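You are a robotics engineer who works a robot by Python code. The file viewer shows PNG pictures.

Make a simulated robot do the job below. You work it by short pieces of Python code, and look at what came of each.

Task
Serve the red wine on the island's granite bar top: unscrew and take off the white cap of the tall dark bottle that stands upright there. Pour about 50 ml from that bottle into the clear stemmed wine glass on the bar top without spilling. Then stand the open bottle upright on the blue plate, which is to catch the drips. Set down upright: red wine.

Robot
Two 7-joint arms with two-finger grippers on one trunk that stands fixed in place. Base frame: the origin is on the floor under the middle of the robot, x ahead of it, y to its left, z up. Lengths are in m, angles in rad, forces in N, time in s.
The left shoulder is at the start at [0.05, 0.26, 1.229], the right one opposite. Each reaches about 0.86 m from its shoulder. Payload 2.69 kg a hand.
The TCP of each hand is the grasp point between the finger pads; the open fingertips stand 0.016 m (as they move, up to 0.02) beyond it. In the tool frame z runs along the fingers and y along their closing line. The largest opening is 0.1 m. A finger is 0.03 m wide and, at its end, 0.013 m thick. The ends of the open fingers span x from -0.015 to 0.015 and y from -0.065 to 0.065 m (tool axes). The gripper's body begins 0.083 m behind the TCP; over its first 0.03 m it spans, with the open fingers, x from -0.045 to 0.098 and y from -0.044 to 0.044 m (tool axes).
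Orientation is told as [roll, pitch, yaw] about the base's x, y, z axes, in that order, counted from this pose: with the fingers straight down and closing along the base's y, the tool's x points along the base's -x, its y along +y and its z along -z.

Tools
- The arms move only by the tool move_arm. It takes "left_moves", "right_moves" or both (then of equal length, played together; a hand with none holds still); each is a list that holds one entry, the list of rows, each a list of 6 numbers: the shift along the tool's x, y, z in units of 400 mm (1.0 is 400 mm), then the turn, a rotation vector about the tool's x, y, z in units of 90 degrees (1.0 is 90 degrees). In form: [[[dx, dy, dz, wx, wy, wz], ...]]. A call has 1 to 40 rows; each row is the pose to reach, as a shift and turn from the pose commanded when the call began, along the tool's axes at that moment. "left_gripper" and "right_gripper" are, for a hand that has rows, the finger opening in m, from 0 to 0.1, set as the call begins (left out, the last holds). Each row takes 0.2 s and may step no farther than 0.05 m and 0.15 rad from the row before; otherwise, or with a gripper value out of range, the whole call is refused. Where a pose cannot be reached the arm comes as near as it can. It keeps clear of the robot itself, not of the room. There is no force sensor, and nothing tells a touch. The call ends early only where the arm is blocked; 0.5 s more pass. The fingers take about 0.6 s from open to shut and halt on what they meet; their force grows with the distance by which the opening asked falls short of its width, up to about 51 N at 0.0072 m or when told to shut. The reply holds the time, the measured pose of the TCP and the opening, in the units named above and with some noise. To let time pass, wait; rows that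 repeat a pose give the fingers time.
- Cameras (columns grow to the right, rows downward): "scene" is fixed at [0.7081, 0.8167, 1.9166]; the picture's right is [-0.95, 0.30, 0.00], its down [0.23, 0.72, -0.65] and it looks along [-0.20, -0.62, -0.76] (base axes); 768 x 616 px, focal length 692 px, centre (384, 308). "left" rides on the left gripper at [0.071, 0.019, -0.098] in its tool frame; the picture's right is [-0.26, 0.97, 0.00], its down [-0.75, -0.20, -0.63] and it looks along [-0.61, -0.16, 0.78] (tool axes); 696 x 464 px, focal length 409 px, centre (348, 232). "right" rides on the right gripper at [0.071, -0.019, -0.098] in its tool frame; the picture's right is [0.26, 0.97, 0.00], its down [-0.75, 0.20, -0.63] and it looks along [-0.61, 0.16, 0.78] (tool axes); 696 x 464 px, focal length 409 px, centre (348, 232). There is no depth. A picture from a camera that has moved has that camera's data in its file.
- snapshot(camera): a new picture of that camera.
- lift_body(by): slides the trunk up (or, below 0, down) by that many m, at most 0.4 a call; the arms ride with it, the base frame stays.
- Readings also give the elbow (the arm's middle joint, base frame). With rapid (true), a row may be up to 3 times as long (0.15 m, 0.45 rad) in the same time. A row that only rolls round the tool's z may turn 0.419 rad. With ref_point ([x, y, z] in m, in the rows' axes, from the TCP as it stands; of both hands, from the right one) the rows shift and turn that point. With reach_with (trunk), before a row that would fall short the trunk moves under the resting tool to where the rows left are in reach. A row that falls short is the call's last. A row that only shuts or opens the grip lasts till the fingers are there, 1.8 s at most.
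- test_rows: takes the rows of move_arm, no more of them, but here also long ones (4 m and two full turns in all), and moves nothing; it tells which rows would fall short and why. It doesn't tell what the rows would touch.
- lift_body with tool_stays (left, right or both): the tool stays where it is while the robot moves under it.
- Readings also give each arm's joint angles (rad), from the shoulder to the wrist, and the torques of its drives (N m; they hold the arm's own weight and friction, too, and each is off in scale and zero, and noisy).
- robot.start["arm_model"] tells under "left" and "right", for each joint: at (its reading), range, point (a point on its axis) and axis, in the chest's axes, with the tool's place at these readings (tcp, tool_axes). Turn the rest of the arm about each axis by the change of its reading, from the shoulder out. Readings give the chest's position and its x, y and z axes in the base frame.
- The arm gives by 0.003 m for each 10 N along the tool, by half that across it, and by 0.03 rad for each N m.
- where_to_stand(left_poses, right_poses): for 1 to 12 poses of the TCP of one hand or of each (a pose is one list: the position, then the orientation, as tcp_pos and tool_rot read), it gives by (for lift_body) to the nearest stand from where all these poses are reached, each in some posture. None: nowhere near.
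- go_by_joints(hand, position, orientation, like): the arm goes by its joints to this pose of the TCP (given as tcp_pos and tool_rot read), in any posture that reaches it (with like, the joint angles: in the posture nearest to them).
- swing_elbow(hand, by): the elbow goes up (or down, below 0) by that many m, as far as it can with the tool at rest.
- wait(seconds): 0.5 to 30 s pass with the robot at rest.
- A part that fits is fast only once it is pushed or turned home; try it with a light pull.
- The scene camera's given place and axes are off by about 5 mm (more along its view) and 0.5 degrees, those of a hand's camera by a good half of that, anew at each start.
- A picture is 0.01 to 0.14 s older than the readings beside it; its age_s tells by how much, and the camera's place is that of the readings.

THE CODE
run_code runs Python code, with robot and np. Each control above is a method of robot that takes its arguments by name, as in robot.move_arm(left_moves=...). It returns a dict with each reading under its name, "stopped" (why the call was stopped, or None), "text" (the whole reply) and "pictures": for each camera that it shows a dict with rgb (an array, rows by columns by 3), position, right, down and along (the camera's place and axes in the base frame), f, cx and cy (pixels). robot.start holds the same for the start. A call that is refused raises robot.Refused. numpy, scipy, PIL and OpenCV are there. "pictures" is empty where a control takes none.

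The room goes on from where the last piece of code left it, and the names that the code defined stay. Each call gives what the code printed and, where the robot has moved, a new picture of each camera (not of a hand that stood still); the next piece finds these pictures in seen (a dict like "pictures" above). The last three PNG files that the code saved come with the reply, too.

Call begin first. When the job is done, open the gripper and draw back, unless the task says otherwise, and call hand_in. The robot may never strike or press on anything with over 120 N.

Request:
begin()

```text
The code runs in /workdir/runs/start0.
t: 0.0
left_tcp_pos: [0.1683, 0.2585, 1.4362]
left_tool_rot: [0.001, 0.002, 0.001]
left_finger_gap: 0.1
left_joint angles: [0.414, 2.525, 0.613, 1.824, -0.225, 2.011, -2.417]
left_joint torques: [-0.55, 4.31, 1.81, -6.13, 0.01, 0.04, -0.02]
left_elbow: [-0.0443, 0.4414, 1.4883]
right_tcp_pos: [0.3064, 0.0246, 1.4154]
right_tool_rot: [0.0, -0.001, 0.0]
right_finger_gap: 0.1001
right_joint angles: [2.381, 0.056, -1.311, 1.272, -0.806, 2.004, -1.635]
right_joint torques: [11.06, 4.45, 3.5, -3.92, 0.21, 0.05, -0.12]
right_elbow: [0.2749, -0.2578, 1.4702]
trunk travel left (down, up): [-0.287, 0.036]
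chest position: [-0.0012, 0.0007, 1.2298]
chest axes: [[1.0, 0.0, 0.0], [0.0, 1.0, 0.0], [0.0, 0.0, 1.0]]
at 0 s; pictures: scene, right, left
```

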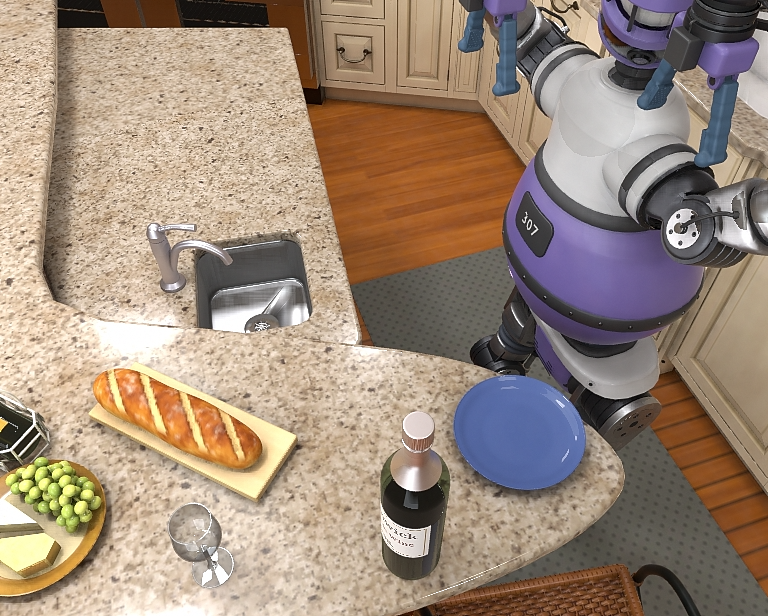

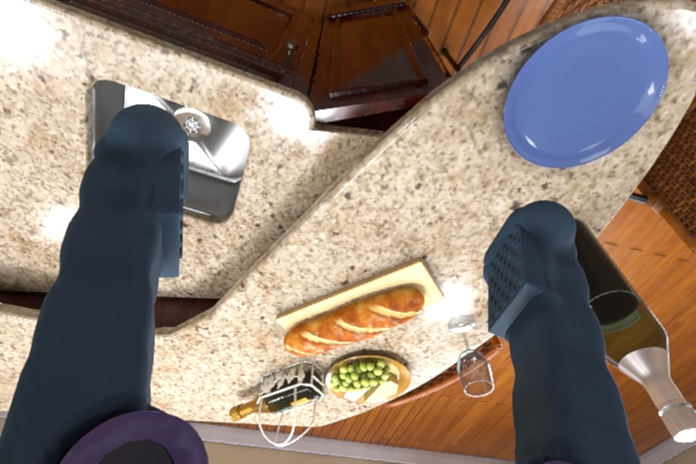

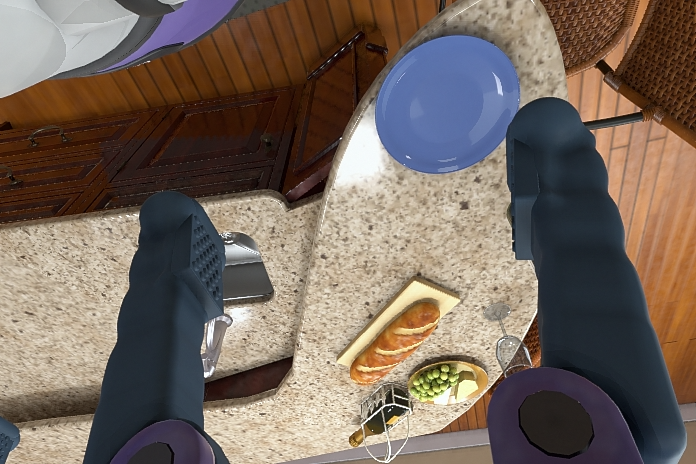

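```python
import json, time
from PIL import Image
S=robot.start
print(S.keys())
for k,v in S.items():
    if k not in('pictures','text'): print(k, v)
for c,p in S['pictures'].items():
    print(c,{k:v for k,v in p.items() if k!='rgb'})
import os
print(os.getcwd(), os.listdir('.'))
```

```text
dict_keys(['stopped', 'text', 't', 'left_tcp_pos', 'left_tool_rot', 'left_finger_gap', 'left_joint angles', 'left_joint torques', 'left_elbow', 'right_tcp_pos', 'right_tool_rot', 'right_finger_gap', 'right_joint angles', 'right_joint torques', 'right_elbow', 'trunk travel left (down, up)', 'chest position', 'chest axes', 'pictures', 'arm_model'])
stopped None
t 0.0
left_tcp_pos [0.1683, 0.2585, 1.4362]
left_tool_rot [0.001, 0.002, 0.001]
left_finger_gap 0.1
left_joint angles [0.414, 2.525, 0.613, 1.824, -0.225, 2.011, -2.417]
left_joint torques [-0.55, 4.31, 1.81, -6.13, 0.01, 0.04, -0.02]
left_elbow [-0.0443, 0.4414, 1.4883]
right_tcp_pos [0.3064, 0.0246, 1.4154]
right_tool_rot [0.0, -0.001, 0.0]
right_finger_gap 0.1001
right_joint angles [2.381, 0.056, -1.311, 1.272, -0.806, 2.004, -1.635]
right_joint torques [11.06, 4.45, 3.5, -3.92, 0.21, 0.05, -0.12]
right_elbow [0.2749, -0.2578, 1.4702]
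trunk travel left (down, up) [-0.287, 0.036]
chest position [-0.0012, 0.0007, 1.2298]
chest axes [[1.0, 0.0, 0.0], [0.0, 1.0, 0.0], [0.0, 0.0, 1.0]]
arm_model {'left': {'at': [0.41417, 2.52462, 0.61226, 1.82474, -0.22515, 2.00992, -2.41746], 'range': [[-1.15192, 2.96706], [-0.40143, 2.56563], [-2.56563, 2.56563], [0.03491, 2.51327], [-2.86234, 2.86234], [-2.00713, 2.00713], [-3.00197, 3.00197]], 'point': [[0.05, 0.1914, 0.0], [0.05, 0.26, 0.0], [0.0175, 0.3173, 0.0739], [-0.046, 0.4415, 0.2591], [0.0202, 0.389, 0.3203], [0.1677, 0.2587, 0.413], [0.1677, 0.2586, 0.358]], 'axis': [[0.0, -1.0, 0.0], [0.9155, 0.0, 0.4024], [0.3282, -0.5785, -0.7467], [0.7167, 0.6675, -0.2021], [-0.6781, 0.5991, -0.4258], [0.6622, 0.7493, -0.0001], [-0.0004, 0.0005, 1.0]], 'slides': [False, False, False, False, False, False, False], 'tcp': [0.1678, 0.2585, 0.208], 'tool_axes': [[-1.0, -0.0004, -0.0004], [-0.0004, 1.0, -0.0005], [0.0004, -0.0005, -1.0]]}, 'right': {'at': [2.38098, 0.05533, -1.31004, 1.27165, -0.80704, 2.00346, -1.63555], 'range': [[-1.15192, 2.96706], [-0.40143, 2.56563], [-2.56563, 2.56563], [0.03491, 2.51327], [-2.86234, 2.86234], [-2.00713, 2.00713], [-3.00197, 3.00197]], 'point': [[0.05, -0.1914, 0.0], [0.05, -0.26, 0.0], [0.1181, -0.2655, 0.0716], [0.2741, -0.2589, 0.243], [0.2943, -0.1729, 0.2986], [0.3072, 0.0241, 0.39], [0.3072, 0.0241, 0.335]], 'axis': [[0.0, -1.0, 0.0], [0.7244, 0.0, -0.6894], [0.6883, -0.0552, 0.7233], [-0.7097, -0.2574, 0.6557], [0.0595, 0.9056, 0.42], [-0.9979, 0.0654, 0.0004], [-0.0004, 0.0007, -1.0]], 'slides': [False, False, False, False, False, False, False], 'tcp': [0.3071, 0.0243, 0.185], 'tool_axes': [[-1.0, 0.0006, 0.0004], [0.0006, 1.0, 0.0007], [-0.0004, 0.0007, -1.0]]}}
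scene {'position': array([0.7081, 0.8167, 1.9166]), 'right': array([-0.9525,  0.3044,  0.    ]), 'down': array([ 0.2314,  0.7241, -0.6497]), 'along': array([-0.1978, -0.6189, -0.7602]), 'f': 692.5, 'cx': 384.0, 'cy': 308.0, 'age_s': 0.046}
right {'position': array([0.2369, 0.0047, 1.5126]), 'right': array([-0.2578,  0.9662,  0.0016]), 'down': array([0.7504, 0.1992, 0.6303]), 'along': array([ 0.6087,  0.1637, -0.7763]), 'f': 409.2, 'cx': 348.0, 'cy': 232.0, 'age_s': 0.018}
left {'position': array([0.0979, 0.2773, 1.5351]), 'right': array([2.549e-01, 9.670e-01, 3.000e-04]), 'down': array([ 0.7511, -0.1982,  0.6297]), 'along': array([ 0.609 , -0.1604, -0.7768]), 'f': 409.2, 'cx': 348.0, 'cy': 232.0, 'age_s': 0.02}
/workdir/runs/start0 ['now.json', '.link', '.new', '.mark', '.shown', 'printed.txt', 'pics']
at 0 s; pictures: none, as the robot has not moved
```

```python
import cv2
from scipy.spatial.transform import Rotation as Rot
np.set_printoptions(precision=4,suppress=True,linewidth=160)
def ray(p,u,v):
    d=np.array(p['along'])+np.array(p['right'])*(u-p['cx'])/p['f']+np.array(p['down'])*(v-p['cy'])/p['f']
    return np.array(p['position']),d/np.linalg.norm(d)
def proj(p,X):
    d=np.array(X)-p['position']
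    z=d@p['along']
    return np.stack([p['cx']+p['f']*(d@p['right'])/z,p['cy']+p['f']*(d@p['down'])/z],-1)
def tri(obs):
    A=np.zeros((3,3));b=np.zeros(3)
    for p,u,v in obs:
        o,d=ray(p,u,v);M=np.eye(3)-np.outer(d,d);A+=M;b+=M@o
    X=np.linalg.solve(A,b)
    return X,[np.round(proj(p,X)-[u,v],1) for p,u,v in obs]
def onz(p,u,v,z):
    o,d=ray(p,u,v);return o+d*(z-o[2])/d[2]
def crop(p,x0,y0,x1,y1,s,name,grid=20):
    im=p['rgb'] if isinstance(p,dict) else p
    c=cv2.resize(np.ascontiguousarray(im[y0:y1,x0:x1]),None,fx=s,fy=s,interpolation=cv2.INTER_CUBIC)
    if grid:
        for x in range((x0//grid+1)*grid,x1,grid):
            X=int((x-x0+.5)*s);cv2.line(c,(X,0),(X,8),(255,0,0),1);cv2.putText(c,str(x),(X-12,20),0,0.35,(255,0,0),1)
        for y in range((y0//grid+1)*grid,y1,grid):
            Y=int((y-y0+.5)*s);cv2.line(c,(0,Y),(8,Y),(255,0,0),1);cv2.putText(c,str(y),(10,Y+4),0,0.35,(255,0,0),1)
    Image.fromarray(c).save(name)
P0=S['pictures']
crop(P0['scene'],350,360,600,600,4,'a.png')
crop(P0['scene'],140,480,280,610,7,'b.png',10)
crop(P0['right'],430,200,696,464,4,'c.png')
```

```text
at 0 s; pictures: a.png, b.png, c.png
```

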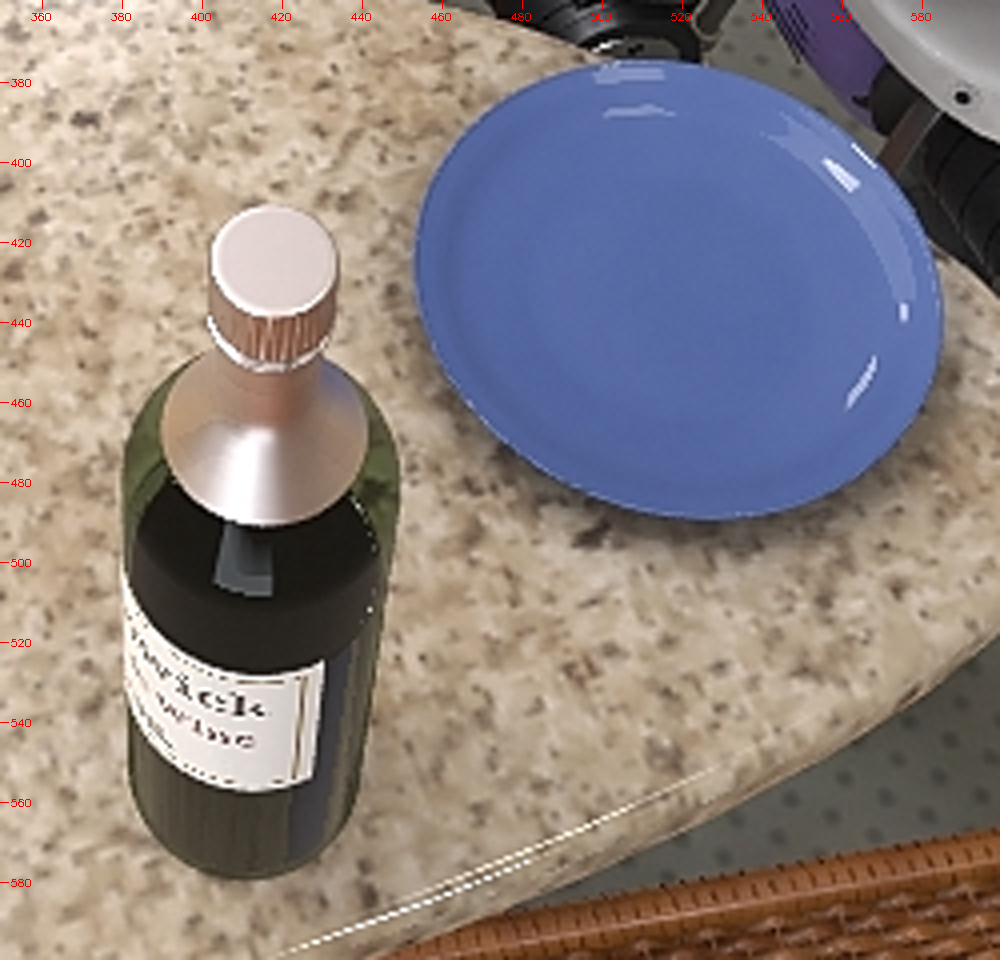

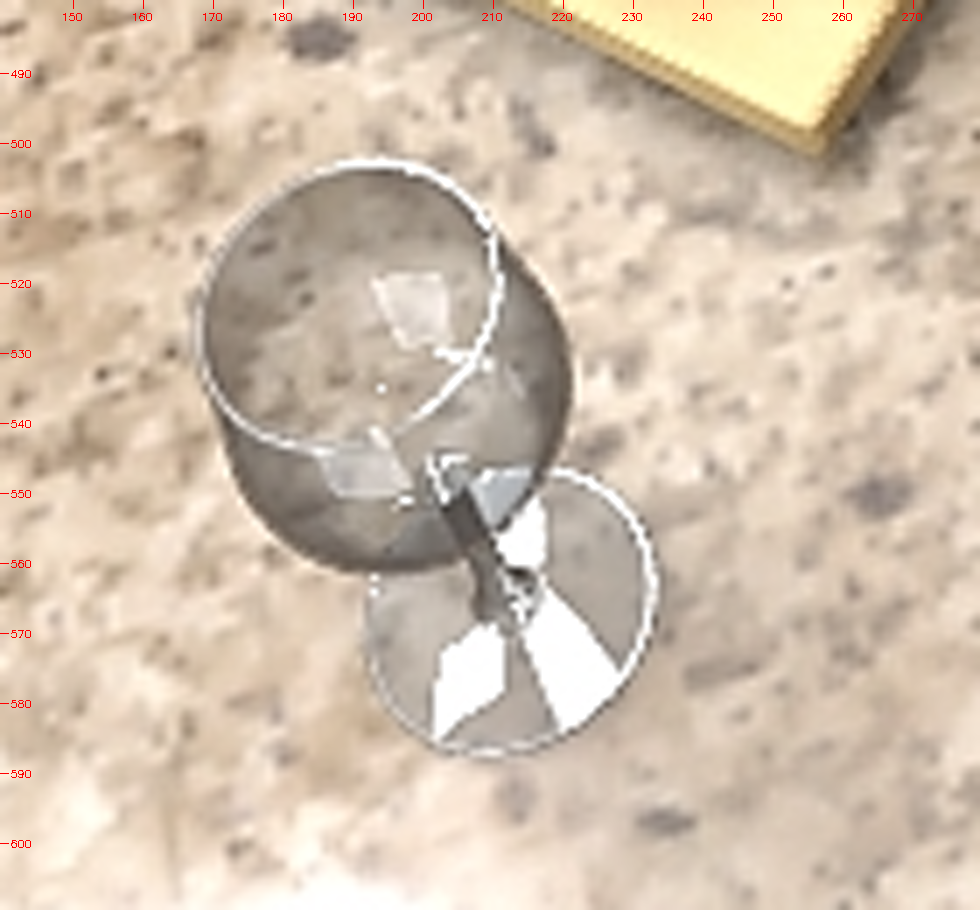

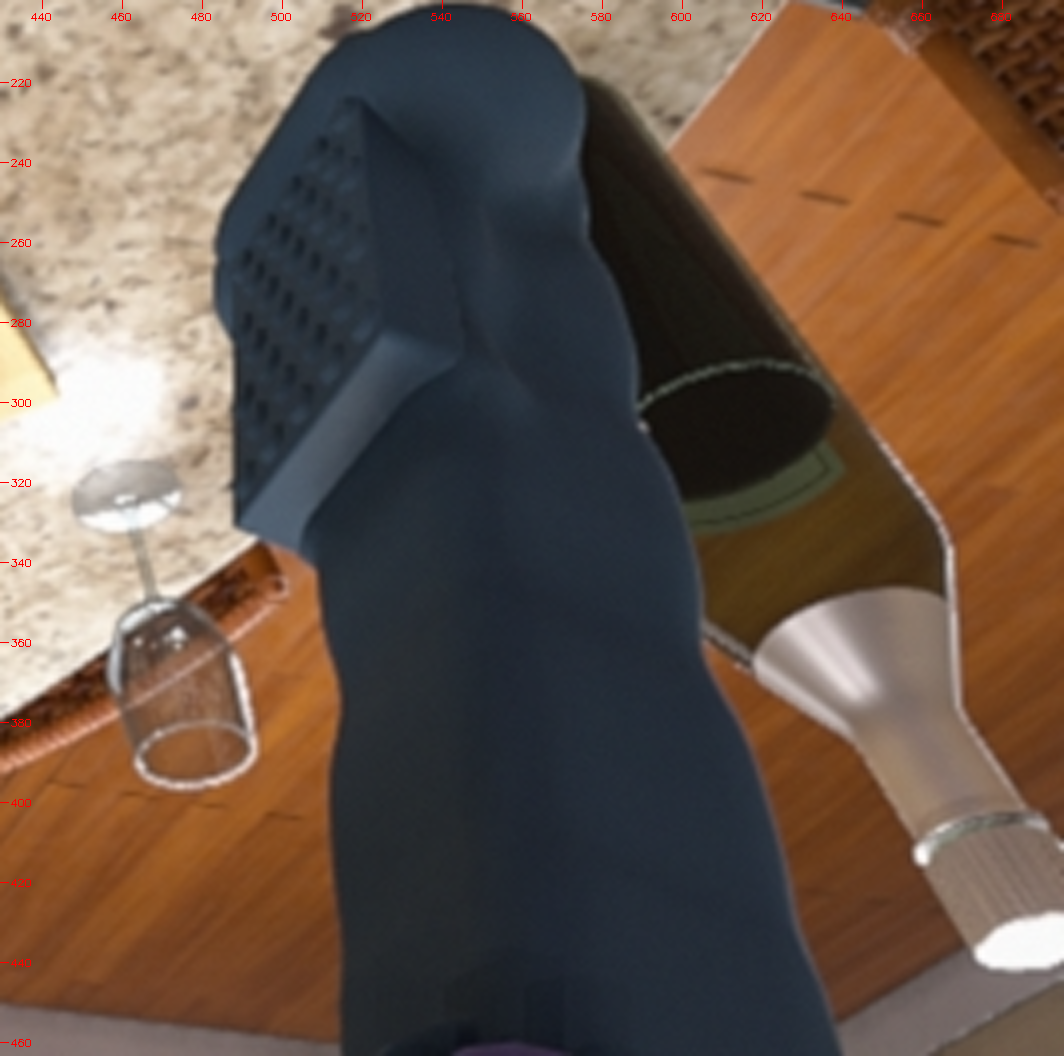

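```python
sc,rc,lc=P0['scene'],P0['right'],P0['left']
print('cap top',tri([(sc,417.7,424.5),(rc,686,435)]))
print('glass foot',tri([(sc,212.5,566.7),(rc,461.3,323),(lc,497,312)]))
print('glass rim',tri([(sc,189.5,523.4),(rc,478,388.3)]))
print('plate',tri([(sc,519,432),(rc,586,91),(lc,447,104)]))
print('board corner',tri([(sc,257,499),(rc,444,297),(lc,461,300)]))
print('board corner2',tri([(sc,297,436),(rc,421,261),(lc,416,279)]))
```

```text
cap top (array([0.5697, 0.4753, 1.3083]), [array([-6.2, -1.9]), array([ 6.2, -2.5])])
glass foot (array([0.8304, 0.4112, 0.9706]), [array([-4.2, -3. ]), array([ 1.9, -1.9]), array([ 0.8, -0.3])])
glass rim (array([0.8314, 0.4119, 1.1155]), [array([-5. , -3.2]), array([ 3.1, -2.5])])
plate (array([0.3442, 0.3562, 0.9814]), [array([-1.1, -0.9]), array([-0.2,  0.1]), array([ 1.1, -1.3])])
board corner (array([0.754 , 0.3384, 0.9839]), [array([-4.6, -3. ]), array([ 2.8, -1.4]), array([ 0.2, -1.2])])
board corner2 (array([0.6745, 0.2594, 0.9855]), [array([-3. , -1.5]), array([ 2.5, -2.2]), array([-0.2,  0.5])])
at 0 s; pictures: none, as the robot has not moved
```

```python
R0=np.diag([-1.,1,-1])
def rpy2R(r): return Rot.from_euler('xyz',r).as_matrix()@R0
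def R2rpy(R): return Rot.from_matrix(R@R0.T).as_euler('xyz')
def rv(v): return Rot.from_rotvec(np.array(v,float)).as_matrix()
def logR(R): return Rot.from_matrix(R).as_rotvec()
def unit(v): v=np.array(v,float); return v/np.linalg.norm(v)
def Rzx(z,x):
    z=unit(z);x=np.array(x,float);x=unit(x-z*(x@z));return np.stack([x,np.cross(z,x),z],1)
AM=S['arm_model']
def fk(h,q,chest=np.array([0,0,1.2298]),full=False):
    m=AM[h];R=np.eye(3);t=np.zeros(3);pts=[];axs=[]
    for i in range(7):
        a=unit(m['axis'][i]);p=np.array(m['point'][i])
        pts.append(R@p+t+chest);axs.append(R@a)
        Ri=rv(a*(q[i]-m['at'][i]));ti=p-Ri@p
        t=R@ti+t;R=R@Ri
    P=R@np.array(m['tcp'])+t+chest;Rt=R@np.array(m['tool_axes']).T
    return (P,Rt,np.array(pts),np.array(axs)) if full else (P,Rt)
from scipy.optimize import least_squares
def ik(h,P,R,q0,chest=np.array([0,0,1.2298]),w=0.003):
    rg=np.array(AM[h]['range']);q0=np.clip(q0,rg[:,0]+1e-3,rg[:,1]-1e-3)
    def f(q):
        p,r=fk(h,q,chest);return np.r_[p-P,0.3*logR(r@R.T),w*(q-q0)]
    s=least_squares(f,q0,bounds=(rg[:,0],rg[:,1]));return s.x,np.linalg.norm(s.fun[:6])
last=S
def meas(h,r=None):
    r=r or last;return np.array(r[h+'_tcp_pos']),rpy2R(r[h+'_tool_rot'])
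CMD={h:meas(h) for h in('left','right')}
def show(r=None):
    r=r or last
    print('t',r['t'],'stopped',r['stopped'],'chest',r['chest position'])
    for h in('left','right'):
        p,R=meas(h,r);print(' ',h,p,'rpy',r[h+'_tool_rot'],'gap',r[h+'_finger_gap'],'err mm',np.round((p-CMD[h][0])*1e3,1),'deg',np.round(np.degrees(logR(R@CMD[h][1].T)),2));print('     q',r[h+'_joint angles'],'elbow',r[h+'_elbow'],'tau',r[h+'_joint torques'])
def torow(h,P,R):
    p0,Rc=CMD[h];return [float(x) for x in np.r_[Rc.T@(P-p0)/0.4,logR(Rc.T@R)/(np.pi/2)]]
def interp(a,b,dp=0.02,dr=0.08,n=None,ease=False):
    (p0,Ra),(p1,Rb)=a,b;w=logR(Ra.T@Rb)
    k=1.5 if ease else 1
    n=n or max(1,int(np.ceil(k*max(np.linalg.norm(p1-p0)/dp,np.linalg.norm(w)/dr))))
    s=np.arange(1,n+1)/n
    if ease: s=3*s**2-2*s**3
    return [(p0+(p1-p0)*x,Ra@rv(w*x)) for x in s]
LOG=[]
def play(paths,grip={},**kw):
    global last
    n=len(next(iter(paths.values())))
    for i in range(0,n,40):
        a={}
        for h,ps in paths.items():
            a[h+'_moves']=[[torow(h,*x) for x in ps[i:i+40]]]
            if h in grip:a[h+'_gripper']=grip[h]
        r=robot.move_arm(**a,**kw);last=r;LOG.append(r)
        for h,ps in paths.items(): CMD[h]=ps[i:i+40][-1]
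        bad=r['stopped'] is not None
        for h in paths:
            p,R=meas(h,r)
            if np.linalg.norm(p-CMD[h][0])>0.012 or np.linalg.norm(logR(R@CMD[h][1].T))>0.1: bad=True
        if bad:
            print('PROBLEM',r['text']);raise RuntimeError('move fell short')
    return r
def go(h,P=None,R=None,grip=None,dp=0.025,dr=0.1,ease=True,n=None):
    P=CMD[h][0] if P is None else np.array(P,float);R=CMD[h][1] if R is None else R
    return play({h:interp(CMD[h],(P,R),dp,dr,n,ease)},{} if grip is None else {h:grip})
def test(h,poses):
    r=robot.test_rows(**{h+'_moves':[[torow(h,*x) for x in poses]]});return r['text']
for h in('left','right'):
    P,Rt,pts,axs=fk(h,S[h+'_joint angles'],np.array(S['chest position']),True)
    print(P,pts,np.linalg.norm(pts[3]-pts[1]),np.linalg.norm(pts[5]-pts[3]))
for u,v in[(75,315),(200,328),(360,345),(440,355),(500,372),(580,415),(622,470),(600,520),(500,580),(400,612)]:
    print('bar edge',onz(sc,u,v,0.97))
print('plate',[onz(sc,u,v,0.985) for u,v in[(453.5,425),(585.5,438),(513,374.5),(526,489)]])
print('bread',[onz(sc,u,v,0.985) for u,v in[(257,499),(297,436),(90,414),(135,362)]])
```

```text
[0.1664 0.2592 1.438 ] [[ 0.0488  0.1921  1.2298]
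 [ 0.0488  0.2607  1.2298]
 [ 0.0163  0.318   1.3037]
 [-0.0472  0.4421  1.489 ]
 [ 0.0189  0.3896  1.5502]
 [ 0.1663  0.2592  1.643 ]
 [ 0.1663  0.2592  1.588 ]] 0.33059198337582896 0.320575638553377
[0.306  0.0246 1.4147] [[ 0.0488 -0.1907  1.2298]
 [ 0.0488 -0.2593  1.2298]
 [ 0.1169 -0.2649  1.3014]
 [ 0.2729 -0.2584  1.4728]
 [ 0.2932 -0.1724  1.5284]
 [ 0.3063  0.0246  1.6197]
 [ 0.3062  0.0246  1.5647]] 0.3305616715268805 0.3206144292557505
bar edge [ 0.9915 -0.106   0.97  ]
bar edge [ 0.7834 -0.0083  0.97  ]
bar edge [0.5266 0.1132 0.97  ]
bar edge [0.4031 0.1751 0.97  ]
bar edge [0.3204 0.2385 0.97  ]
bar edge [0.2333 0.3538 0.97  ]
bar edge [0.2193 0.4588 0.97  ]
bar edge [0.2896 0.5184 0.97  ]
bar edge [0.4597 0.5524 0.97  ]
bar edge [0.601  0.5505 0.97  ]
plate [array([0.4358, 0.3177, 0.985 ]), array([0.2524, 0.4002, 0.985 ]), array([0.3083, 0.2588, 0.985 ]), array([0.3749, 0.4489, 0.985 ])]
bread [array([0.7485, 0.3456, 0.985 ]), array([0.6707, 0.2629, 0.985 ]), array([0.9704, 0.1261, 0.985 ]), array([0.8951, 0.0448, 0.985 ])]
at 0 s; pictures: none, as the robot has not moved
```

```python
rng=np.random.default_rng(0)
def side(psi,up=1,pitch=0):
    psi=np.radians(psi);pt=np.radians(pitch)
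    return Rzx([np.cos(psi)*np.cos(pt),np.sin(psi)*np.cos(pt),-np.sin(pt)],[0,0,up])
def allik(h,P,R,n=25,chest=np.array([0,0,1.2298])):
    rg=np.array(AM[h]['range']);out=[]
    for i in range(n):
        q,e=ik(h,np.array(P),R,rng.uniform(rg[:,0],rg[:,1]),chest,w=0.001)
        if e<1e-3: out.append(q)
    return out
for name,P,R in [('grasp up',[0.57,0.475,1.085],side(10)),('plate',[0.344,0.356,1.1],side(-40)),('pour',[0.70,0.58,1.16],side(37)@rv([0,0,np.radians(90)]))]:
    print(name,R[:,0])
    for q in allik('left',P,R,14):
        print('  ',np.round(q,2),'elbow',fk('left',q,full=True)[2][3])
```

```text
grasp up [0. 0. 1.]
   [ 0.73 -0.4   1.12  1.97 -2.58  1.12 -1.24] elbow [0.2632 0.1477 1.0035]
   [ 0.12  0.29  0.38  1.97  0.44 -0.61  3.  ] elbow [0.1049 0.3608 0.9198]
   [ 0.1   0.32  0.36  1.97 -2.73  0.59 -0.09] elbow [0.1009 0.3699 0.9222]
   [ 0.38 -0.14  0.72  1.97 -2.54  0.87 -0.8 ] elbow [0.1845 0.2276 0.9295]
   [-0.03  0.95 -0.01  1.97 -0.28 -0.54 -1.94] elbow [0.0638 0.5276 1.0362]
   [-0.03  0.95 -0.01  1.97  2.86  0.54  1.2 ] elbow [0.0638 0.5281 1.0368]
   [ 0.8   1.43 -1.19  1.97 -0.59 -0.79 -1.12] elbow [0.1018 0.584  1.1895]
   [ 1.43  1.43 -1.88  1.97 -0.6  -0.84 -1.01] elbow [0.1132 0.5841 1.2148]
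   [ 0.05  0.46  0.28  1.97 -2.86  0.54  0.19] elbow [0.0842 0.4128 0.9387]
plate [0. 0. 1.]
   [ 0.27 -0.15  1.2   2.32  1.55 -2.01  2.33] elbow [0.146  0.2293 0.9149]
   [-1.15  0.86  0.86  2.32 -0.32  0.54 -1.73] elbow [-0.13    0.5208  1.1354]
   [ 2.3   2.49 -2.35  2.32 -0.81  0.72 -1.28] elbow [-0.1294  0.4721  1.0506]
   [-0.25  0.15  0.91  2.32 -1.34  1.39 -0.88] elbow [-0.0169  0.3259  0.9128]
   [ 0.01 -0.02  1.04  2.32 -1.47  1.7  -0.83] elbow [0.0627 0.2705 0.8996]
   [ 1.36  2.06 -1.95  2.32 -2.61 -0.59  0.62] elbow [-0.0861  0.5605  1.2514]
   [-0.51  0.37  0.82  2.32 -1.17  1.06 -0.99] elbow [-0.0858  0.3942  0.9599]
   [ 0.27 -0.15  1.2   2.32 -1.59  2.01 -0.81] elbow [0.1461 0.2292 0.915 ]
pour [ 0.6018 -0.7986  0.    ]
   [ 0.87  0.89 -0.66  1.37 -0.31 -0.89  2.87] elbow [0.2255 0.5093 1.1019]
   [ 2.03  0.04  2.57  1.37  0.44 -0.73 -1.39] elbow [0.3532 0.2847 1.3592]
   [ 0.84  0.03  0.59  1.37 -0.4  -0.5   1.51] elbow [0.3059 0.2819 1.0216]
   [ 0.79  0.11  0.48  1.37 -0.43 -0.54  1.68] elbow [0.2949 0.3059 1.0125]
   [ 0.99  0.97 -0.89  1.37 -0.26 -0.92  3.  ] elbow [0.2241 0.5233 1.1314]
   [ 1.94 -0.07  2.39  1.37  0.46 -0.67 -1.19] elbow [0.3633 0.2512 1.335 ]
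   [ 0.99  0.97 -0.89  1.37 -0.26 -0.92  3.  ] elbow [0.2241 0.5233 1.1314]
   [ 0.77  0.16  0.41  1.37  2.69  0.57 -1.36] elbow [0.2882 0.321  1.0088]
   [ 0.77  0.14  0.44  1.37  2.7   0.56 -1.4 ] elbow [0.2906 0.3156 1.01  ]
at 0 s; pictures: none, as the robot has not moved
```

```python
VIEWS=[]
def snap(c,keep=True):
    r=robot.snapshot(camera=c);p=dict(r['pictures'][c]);p['cam']=c;p['t']=r.get('t')
    if keep: VIEWS.append(p)
    return p
for c in P0: VIEWS.append(dict(P0[c],cam=c))
def dn(psi,pitch,roll=0):  # camera-below orientation, fingers pitched down by pitch
    return side(psi,-1,pitch)@rv([0,0,np.radians(roll)])
tg=[(np.array([0.42,0.05,1.33]),dn(20,70)),(np.array([0.52,0.12,1.25]),dn(35,55)),(np.array([0.62,0.22,1.17]),dn(40,35))]
path=[];a=CMD['right']
for b in tg: path+=interp(a,b,0.04,0.14);a=b
print(len(path),test('right',path))
go('right',*tg[0]);show()
r=robot.snapshot(camera='right');print(r.keys(),r['text'])
p=snap('right');Image.fromarray(p['rgb']).save('a.png')
```

```text
13 every row is in reach
t 2.2 stopped None chest [-0.0012, 0.0007, 1.2296]
  left [0.1683 0.2586 1.4363] rpy [0.001, 0.002, 0.001] gap 0.1 err mm [0.  0.1 0.1] deg [0. 0. 0.]
     q [0.414, 2.525, 0.613, 1.824, -0.225, 2.011, -2.417] elbow [-0.047, 0.4404, 1.4854] tau [-0.28, 4.74, 1.75, -5.94, 0.01, 0.01, -0.01]
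  right [0.4201 0.049  1.3288] rpy [-0.004, -0.345, 0.351] gap 0.1001 err mm [ 0.1 -1.  -1.2] deg [-0.28  0.14  0.03]
     q [2.297, 0.122, -1.522, 1.461, -1.164, 1.593, -2.096] elbow [0.2974, -0.2821, 1.4481] tau [12.58, 3.48, 4.42, -4.34, -0.1, -0.17, -0.13]
dict_keys(['stopped', 'text', 'taken', 'pictures']) taken
at 2 s; pictures: scene, right, a.png
```

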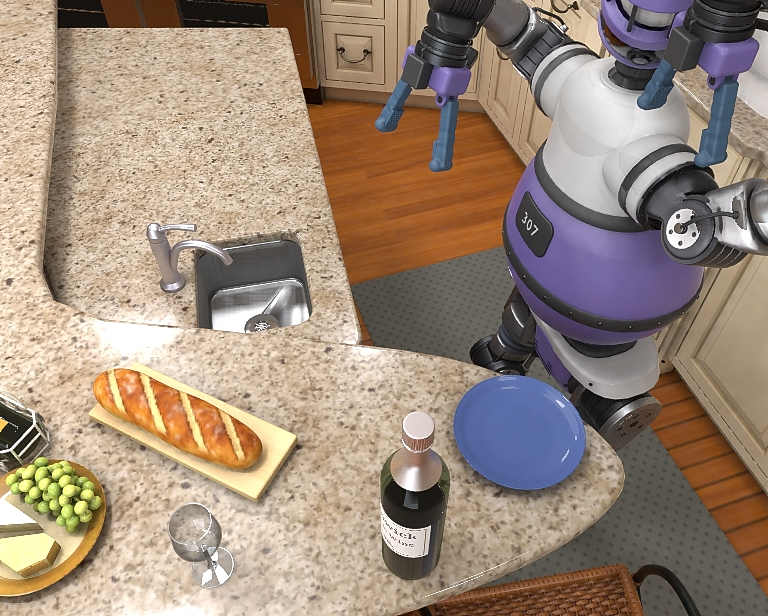

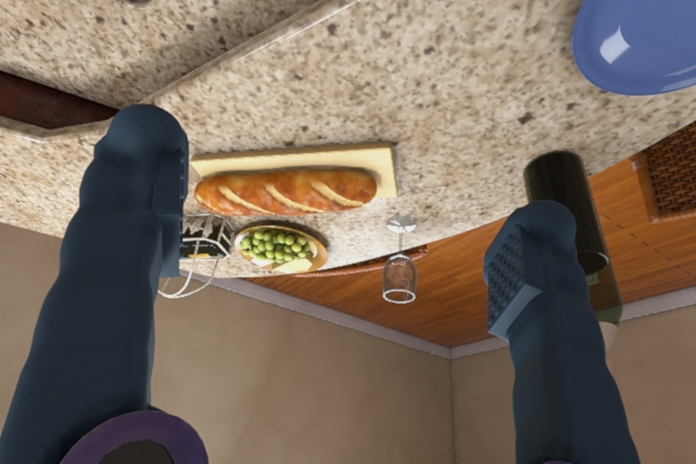

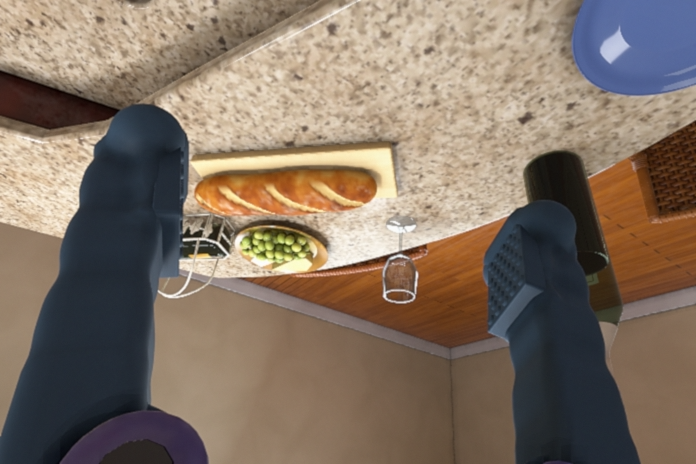

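```python
ims=[]
for P,R in [([0.42,0.12,1.27],dn(55,65)),([0.47,0.17,1.2],dn(65,45)),([0.52,0.12,1.25],dn(35,75)),([0.62,0.22,1.17],dn(40,38))]:
    print(test('right',interp(CMD['right'],(np.array(P),R),0.04,0.14)))
    go('right',P,R);robot.wait(seconds=0.5);p=snap('right');ims.append(p['rgb'])
show()
Image.fromarray(np.vstack([np.hstack(ims[:2]),np.hstack(ims[2:])])).save('a.png')
```

```text
every row is in reach
every row is in reach
every row is in reach
every row is in reach
t 12.7 stopped None chest [-0.0012, 0.0008, 1.2297]
  left [0.1683 0.2586 1.4362] rpy [0.001, 0.002, 0.001] gap 0.1 err mm [0.  0.1 0. ] deg [0. 0. 0.]
     q [0.414, 2.525, 0.613, 1.824, -0.225, 2.011, -2.417] elbow [-0.0469, 0.4419, 1.4892] tau [-0.48, 4.4, 1.85, -6.22, 0.04, 0.01, -0.02]
  right [0.6206 0.2197 1.1683] rpy [0.008, -0.909, 0.688] gap 0.1001 err mm [ 0.6 -0.3 -1.7] deg [ 0.27  0.12 -0.22]
     q [1.827, -0.208, -1.749, 1.011, -1.805, 0.752, -2.384] elbow [0.3602, -0.1693, 1.3102] tau [17.3, 2.91, 5.23, -2.84, -0.3, -0.68, -0.11]
at 13 s; pictures: scene, right, a.png
```

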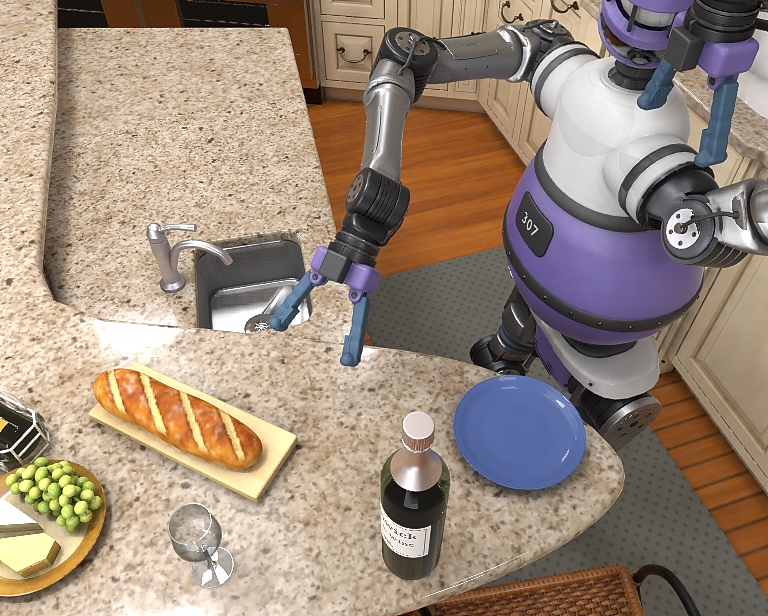

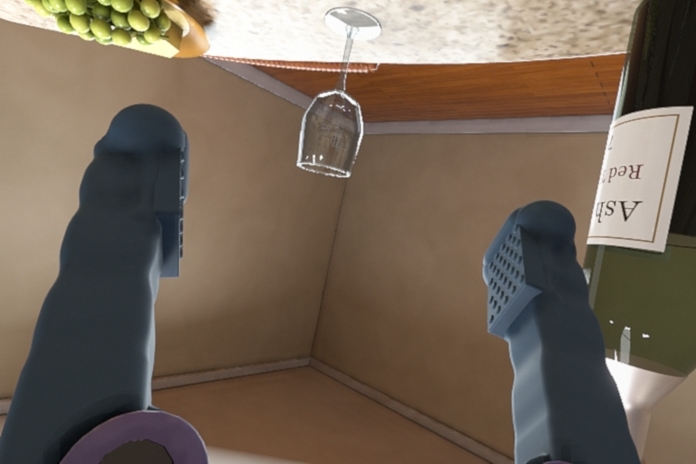

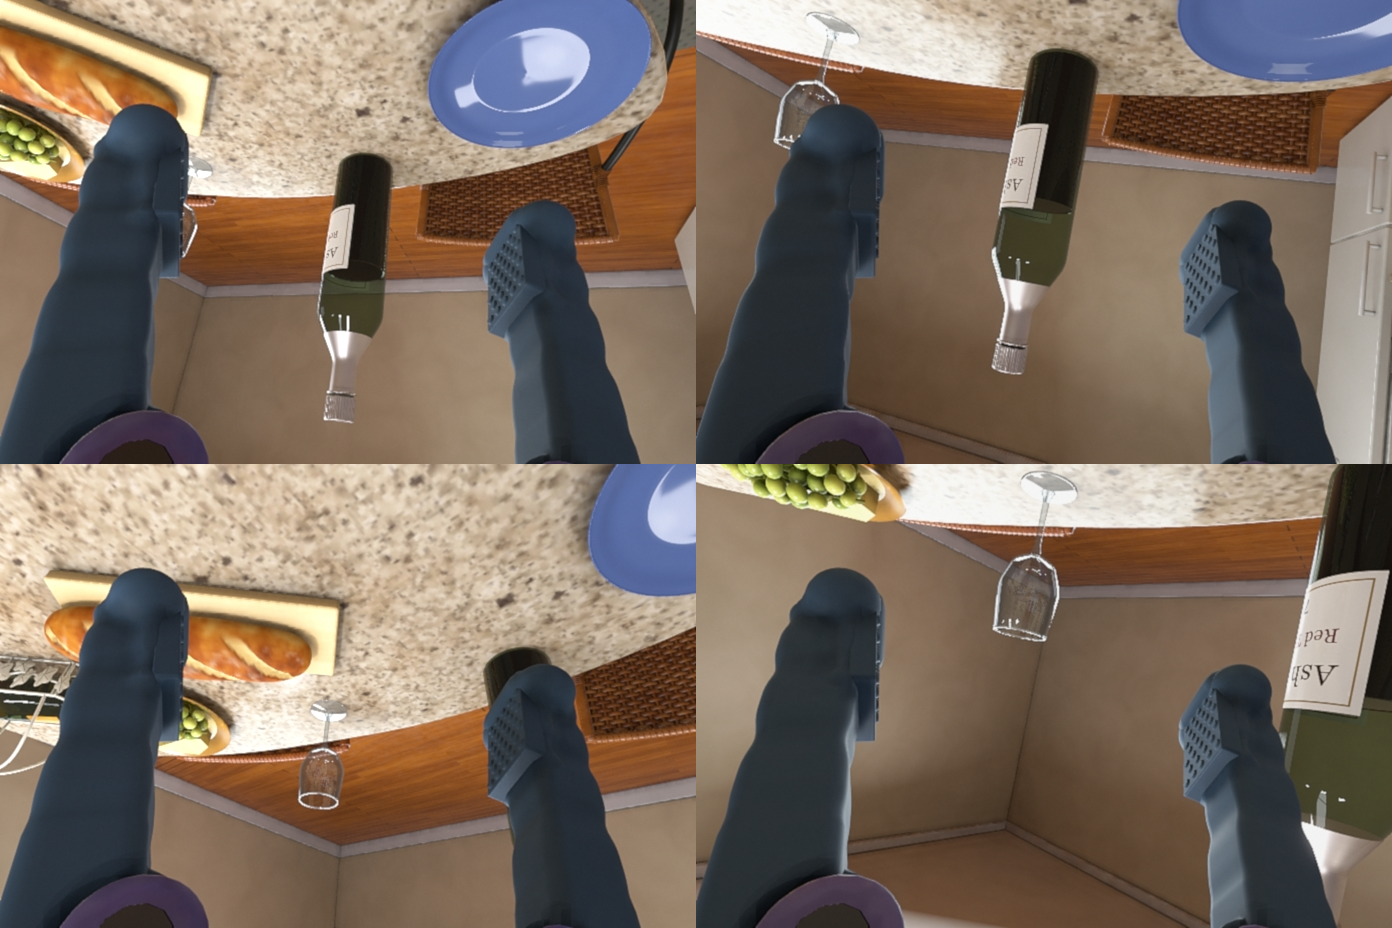

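```python
ims=[]
for P,R in [([0.52,0.14,1.2],dn(40,100)),([0.48,0.16,1.22],dn(90,90)),([0.45,0.12,1.25],dn(-5,105)),([0.42,-0.05,1.3],dn(40,80))]:
    t=test('right',interp(CMD['right'],(np.array(P),R),0.04,0.14));print(t)
    if 'every row' not in t: continue
    go('right',P,R);robot.wait(seconds=0.5);p=snap('right');ims.append(p['rgb'])
show()
while len(ims)<4: ims.append(ims[0]*0)
Image.fromarray(np.vstack([np.hstack(ims[:2]),np.hstack(ims[2:])])).save('a.png')
for P,R in [([0.30,0.36,1.36],dn(0,75)),([0.33,0.42,1.25],dn(10,55)),([0.42,0.45,1.15],dn(10,20))]:
    print(test('left',interp(CMD['left'],(np.array(P),R),0.04,0.14)))
```

```text
right hand would fall short: row 4, 5, 6, 7, 8, 9, 10, 11, 12, 13, 14, 15, 16, 17, 18, 19, 20, 21, 22, 23 (row 4: joint 7 at its end (1 is at the shoulder); short by 0.005 m and 0.157 rad; no clear posture reaches the last pose from here; it does with the tool turned by [0.524, -0.052, -0.07] rad about the base axes; with reach_with the robot looks for a place from which the rows are in reach)
right hand would fall short: row 4, 5, 6, 7, 8, 9 (row 4: joint 7 at its end (1 is at the shoulder); short by 0.006 m and 0.052 rad; no clear posture reaches the last pose from here; it does with the tool turned by [0.0, -0.262, 0.0] rad about the base axes; with reach_with the robot looks for a place from which the rows are in reach)
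right hand would fall short: row 4, 5, 6, 7, 8, 9, 10, 11, 12, 13, 14, 15, 16, 17, 18 (row 4: joint 7 at its end (1 is at the shoulder); short by 0.011 m and 0.122 rad; another posture of the arm reaches the last pose; with reach_with the robot looks for a place from which the rows are in reach)
every row is in reach
t 17.9 stopped None chest [-0.0012, 0.0006, 1.2297]
  left [0.1683 0.2584 1.4363] rpy [0.001, 0.002, 0.001] gap 0.1 err mm [ 0.  -0.1  0.1] deg [0. 0. 0.]
     q [0.414, 2.524, 0.613, 1.824, -0.225, 2.011, -2.417] elbow [-0.0469, 0.4419, 1.4892] tau [-0.28, 4.5, 1.81, -6.16, 0.0, 0.05, -0.04]
  right [ 0.42   -0.0509  1.2984] rpy [0.001, -0.181, 0.699] gap 0.1001 err mm [ 0.  -0.9 -1.6] deg [ 0.28 -0.25  0.06]
     q [2.203, 0.398, -1.52, 1.632, -1.063, 1.66, -2.531] elbow [0.3018, -0.3714, 1.4146] tau [13.68, 0.66, 5.11, -4.03, 0.17, -0.04, -0.19]
every row is in reach
every row is in reach
left hand would fall short: row 8, 9, 10, 11 (row 8: joint 4 at its end (1 is at the shoulder); short by 0.033 m and 0.105 rad; another posture of the arm reaches the last pose; with reach_with the robot looks for a place from which the rows are in reach)
at 18 s; pictures: scene, right, a.png
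```

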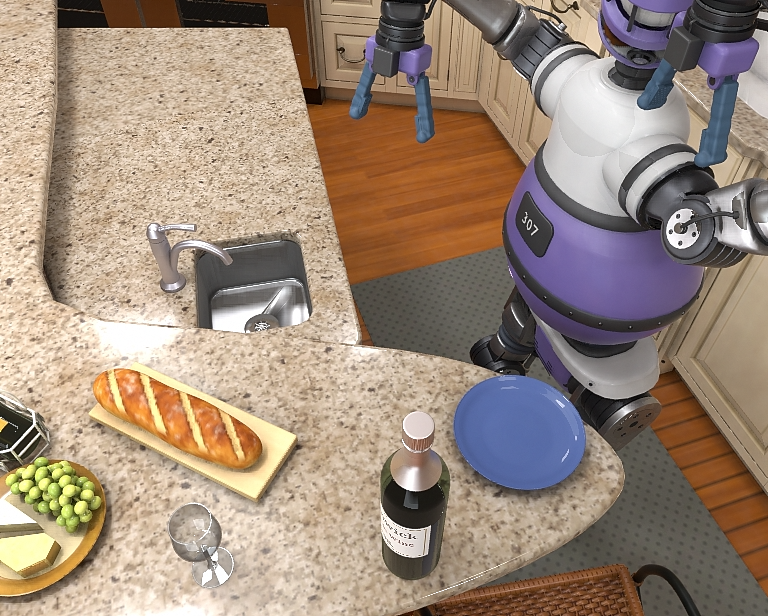

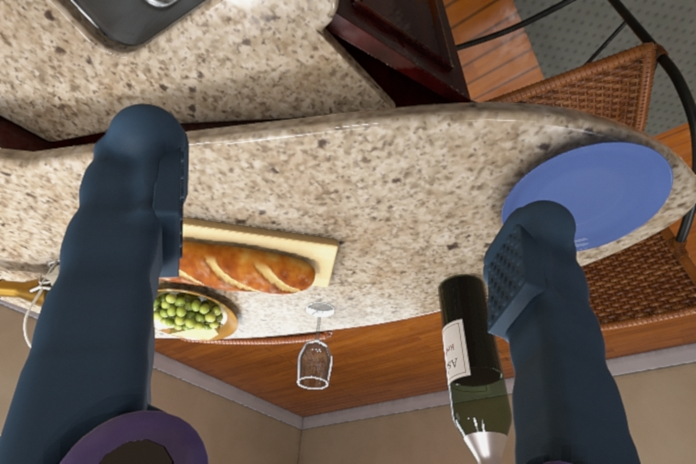

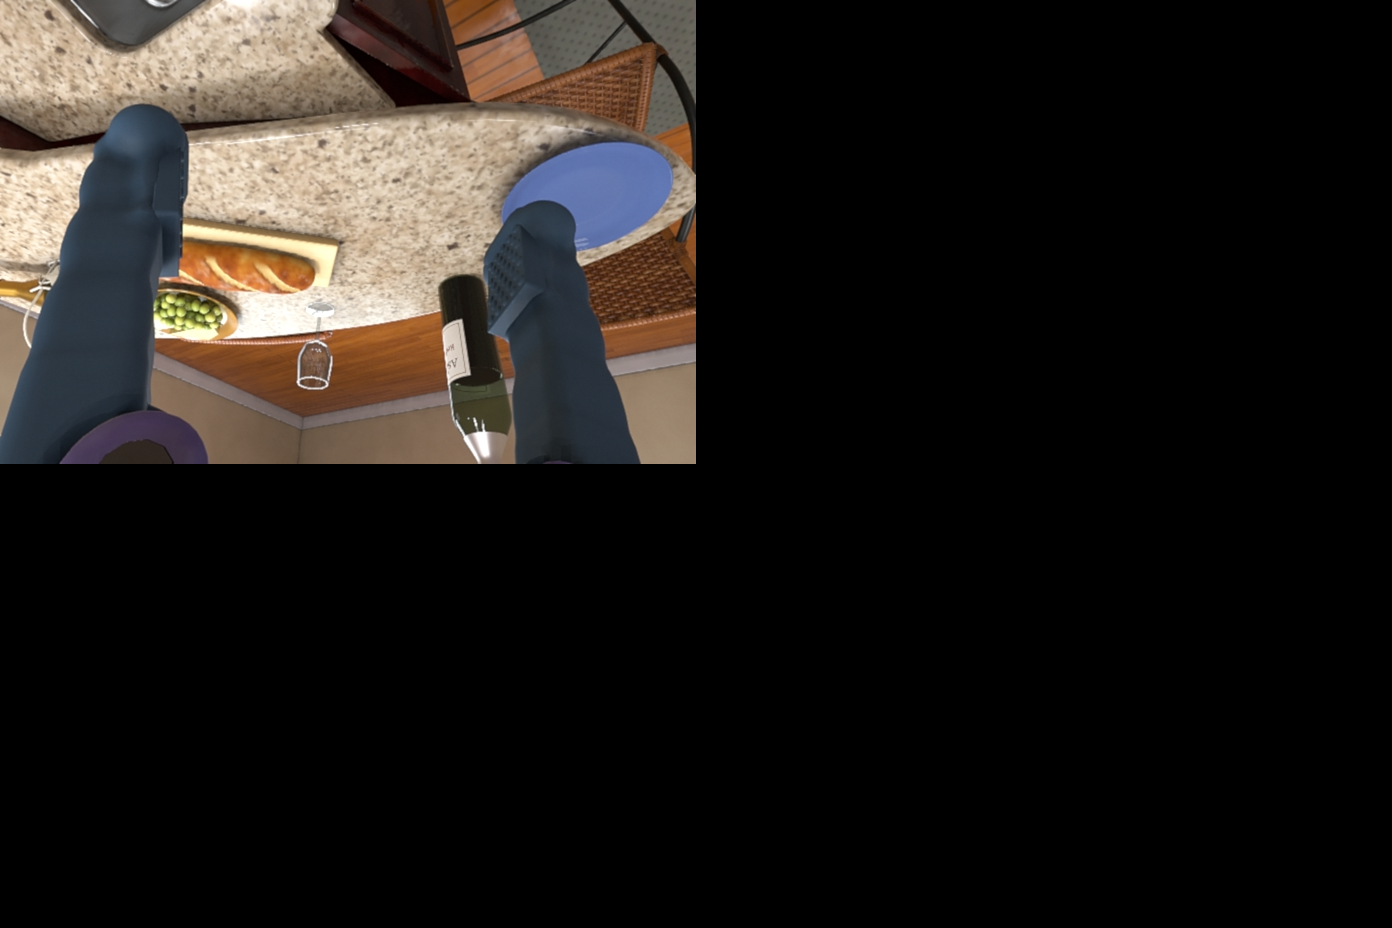

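```python
ims=[]
for P,R in [([0.30,0.33,1.36],dn(0,80)),([0.33,0.36,1.25],dn(-25,85)),([0.33,0.40,1.22],dn(10,70)),([0.33,0.40,1.25],dn(10,55))]:
    t=test('left',interp(CMD['left'],(np.array(P),R),0.04,0.14));print(t)
    if 'every row' not in t: continue
    go('left',P,R);robot.wait(seconds=0.5);p=snap('left');ims.append(p['rgb'])
show()
while len(ims)<4: ims.append(ims[0]*0)
Image.fromarray(np.vstack([np.hstack(ims[:2]),np.hstack(ims[2:])])).save('a.png')
print([onz(sc,u,v,0) for u,v in[(675,365),(768,470),(530,165)]])
```

```text
every row is in reach
every row is in reach
every row is in reach
every row is in reach
t 27.9 stopped None chest [-0.0013, 0.0006, 1.23]
  left [0.329  0.3989 1.2504] rpy [-0.002, -0.609, 0.174] gap 0.1 err mm [-1.  -1.1  0.4] deg [-0.11  0.09 -0.1 ]
     q [0.581, 1.473, 0.321, 2.381, -1.489, 1.918, -2.206] elbow [0.0797, 0.5881, 1.2181] tau [4.74, 9.95, 4.25, -3.59, -0.36, -0.37, 0.02]
  right [ 0.4205 -0.0498  1.2983] rpy [0.001, -0.181, 0.699] gap 0.1001 err mm [ 0.5  0.2 -1.7] deg [ 0.28 -0.25  0.06]
     q [2.215, 0.398, -1.538, 1.632, -1.052, 1.651, -2.536] elbow [0.2988, -0.3679, 1.4191] tau [13.66, 0.87, 5.09, -3.56, 0.09, -0.12, -0.12]
[array([-0.6557, -0.1994,  0.    ]), array([-0.7035,  0.2269, -0.    ]), array([-0.6585, -1.3393,  0.    ])]
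at 28 s; pictures: scene, left, a.png
```

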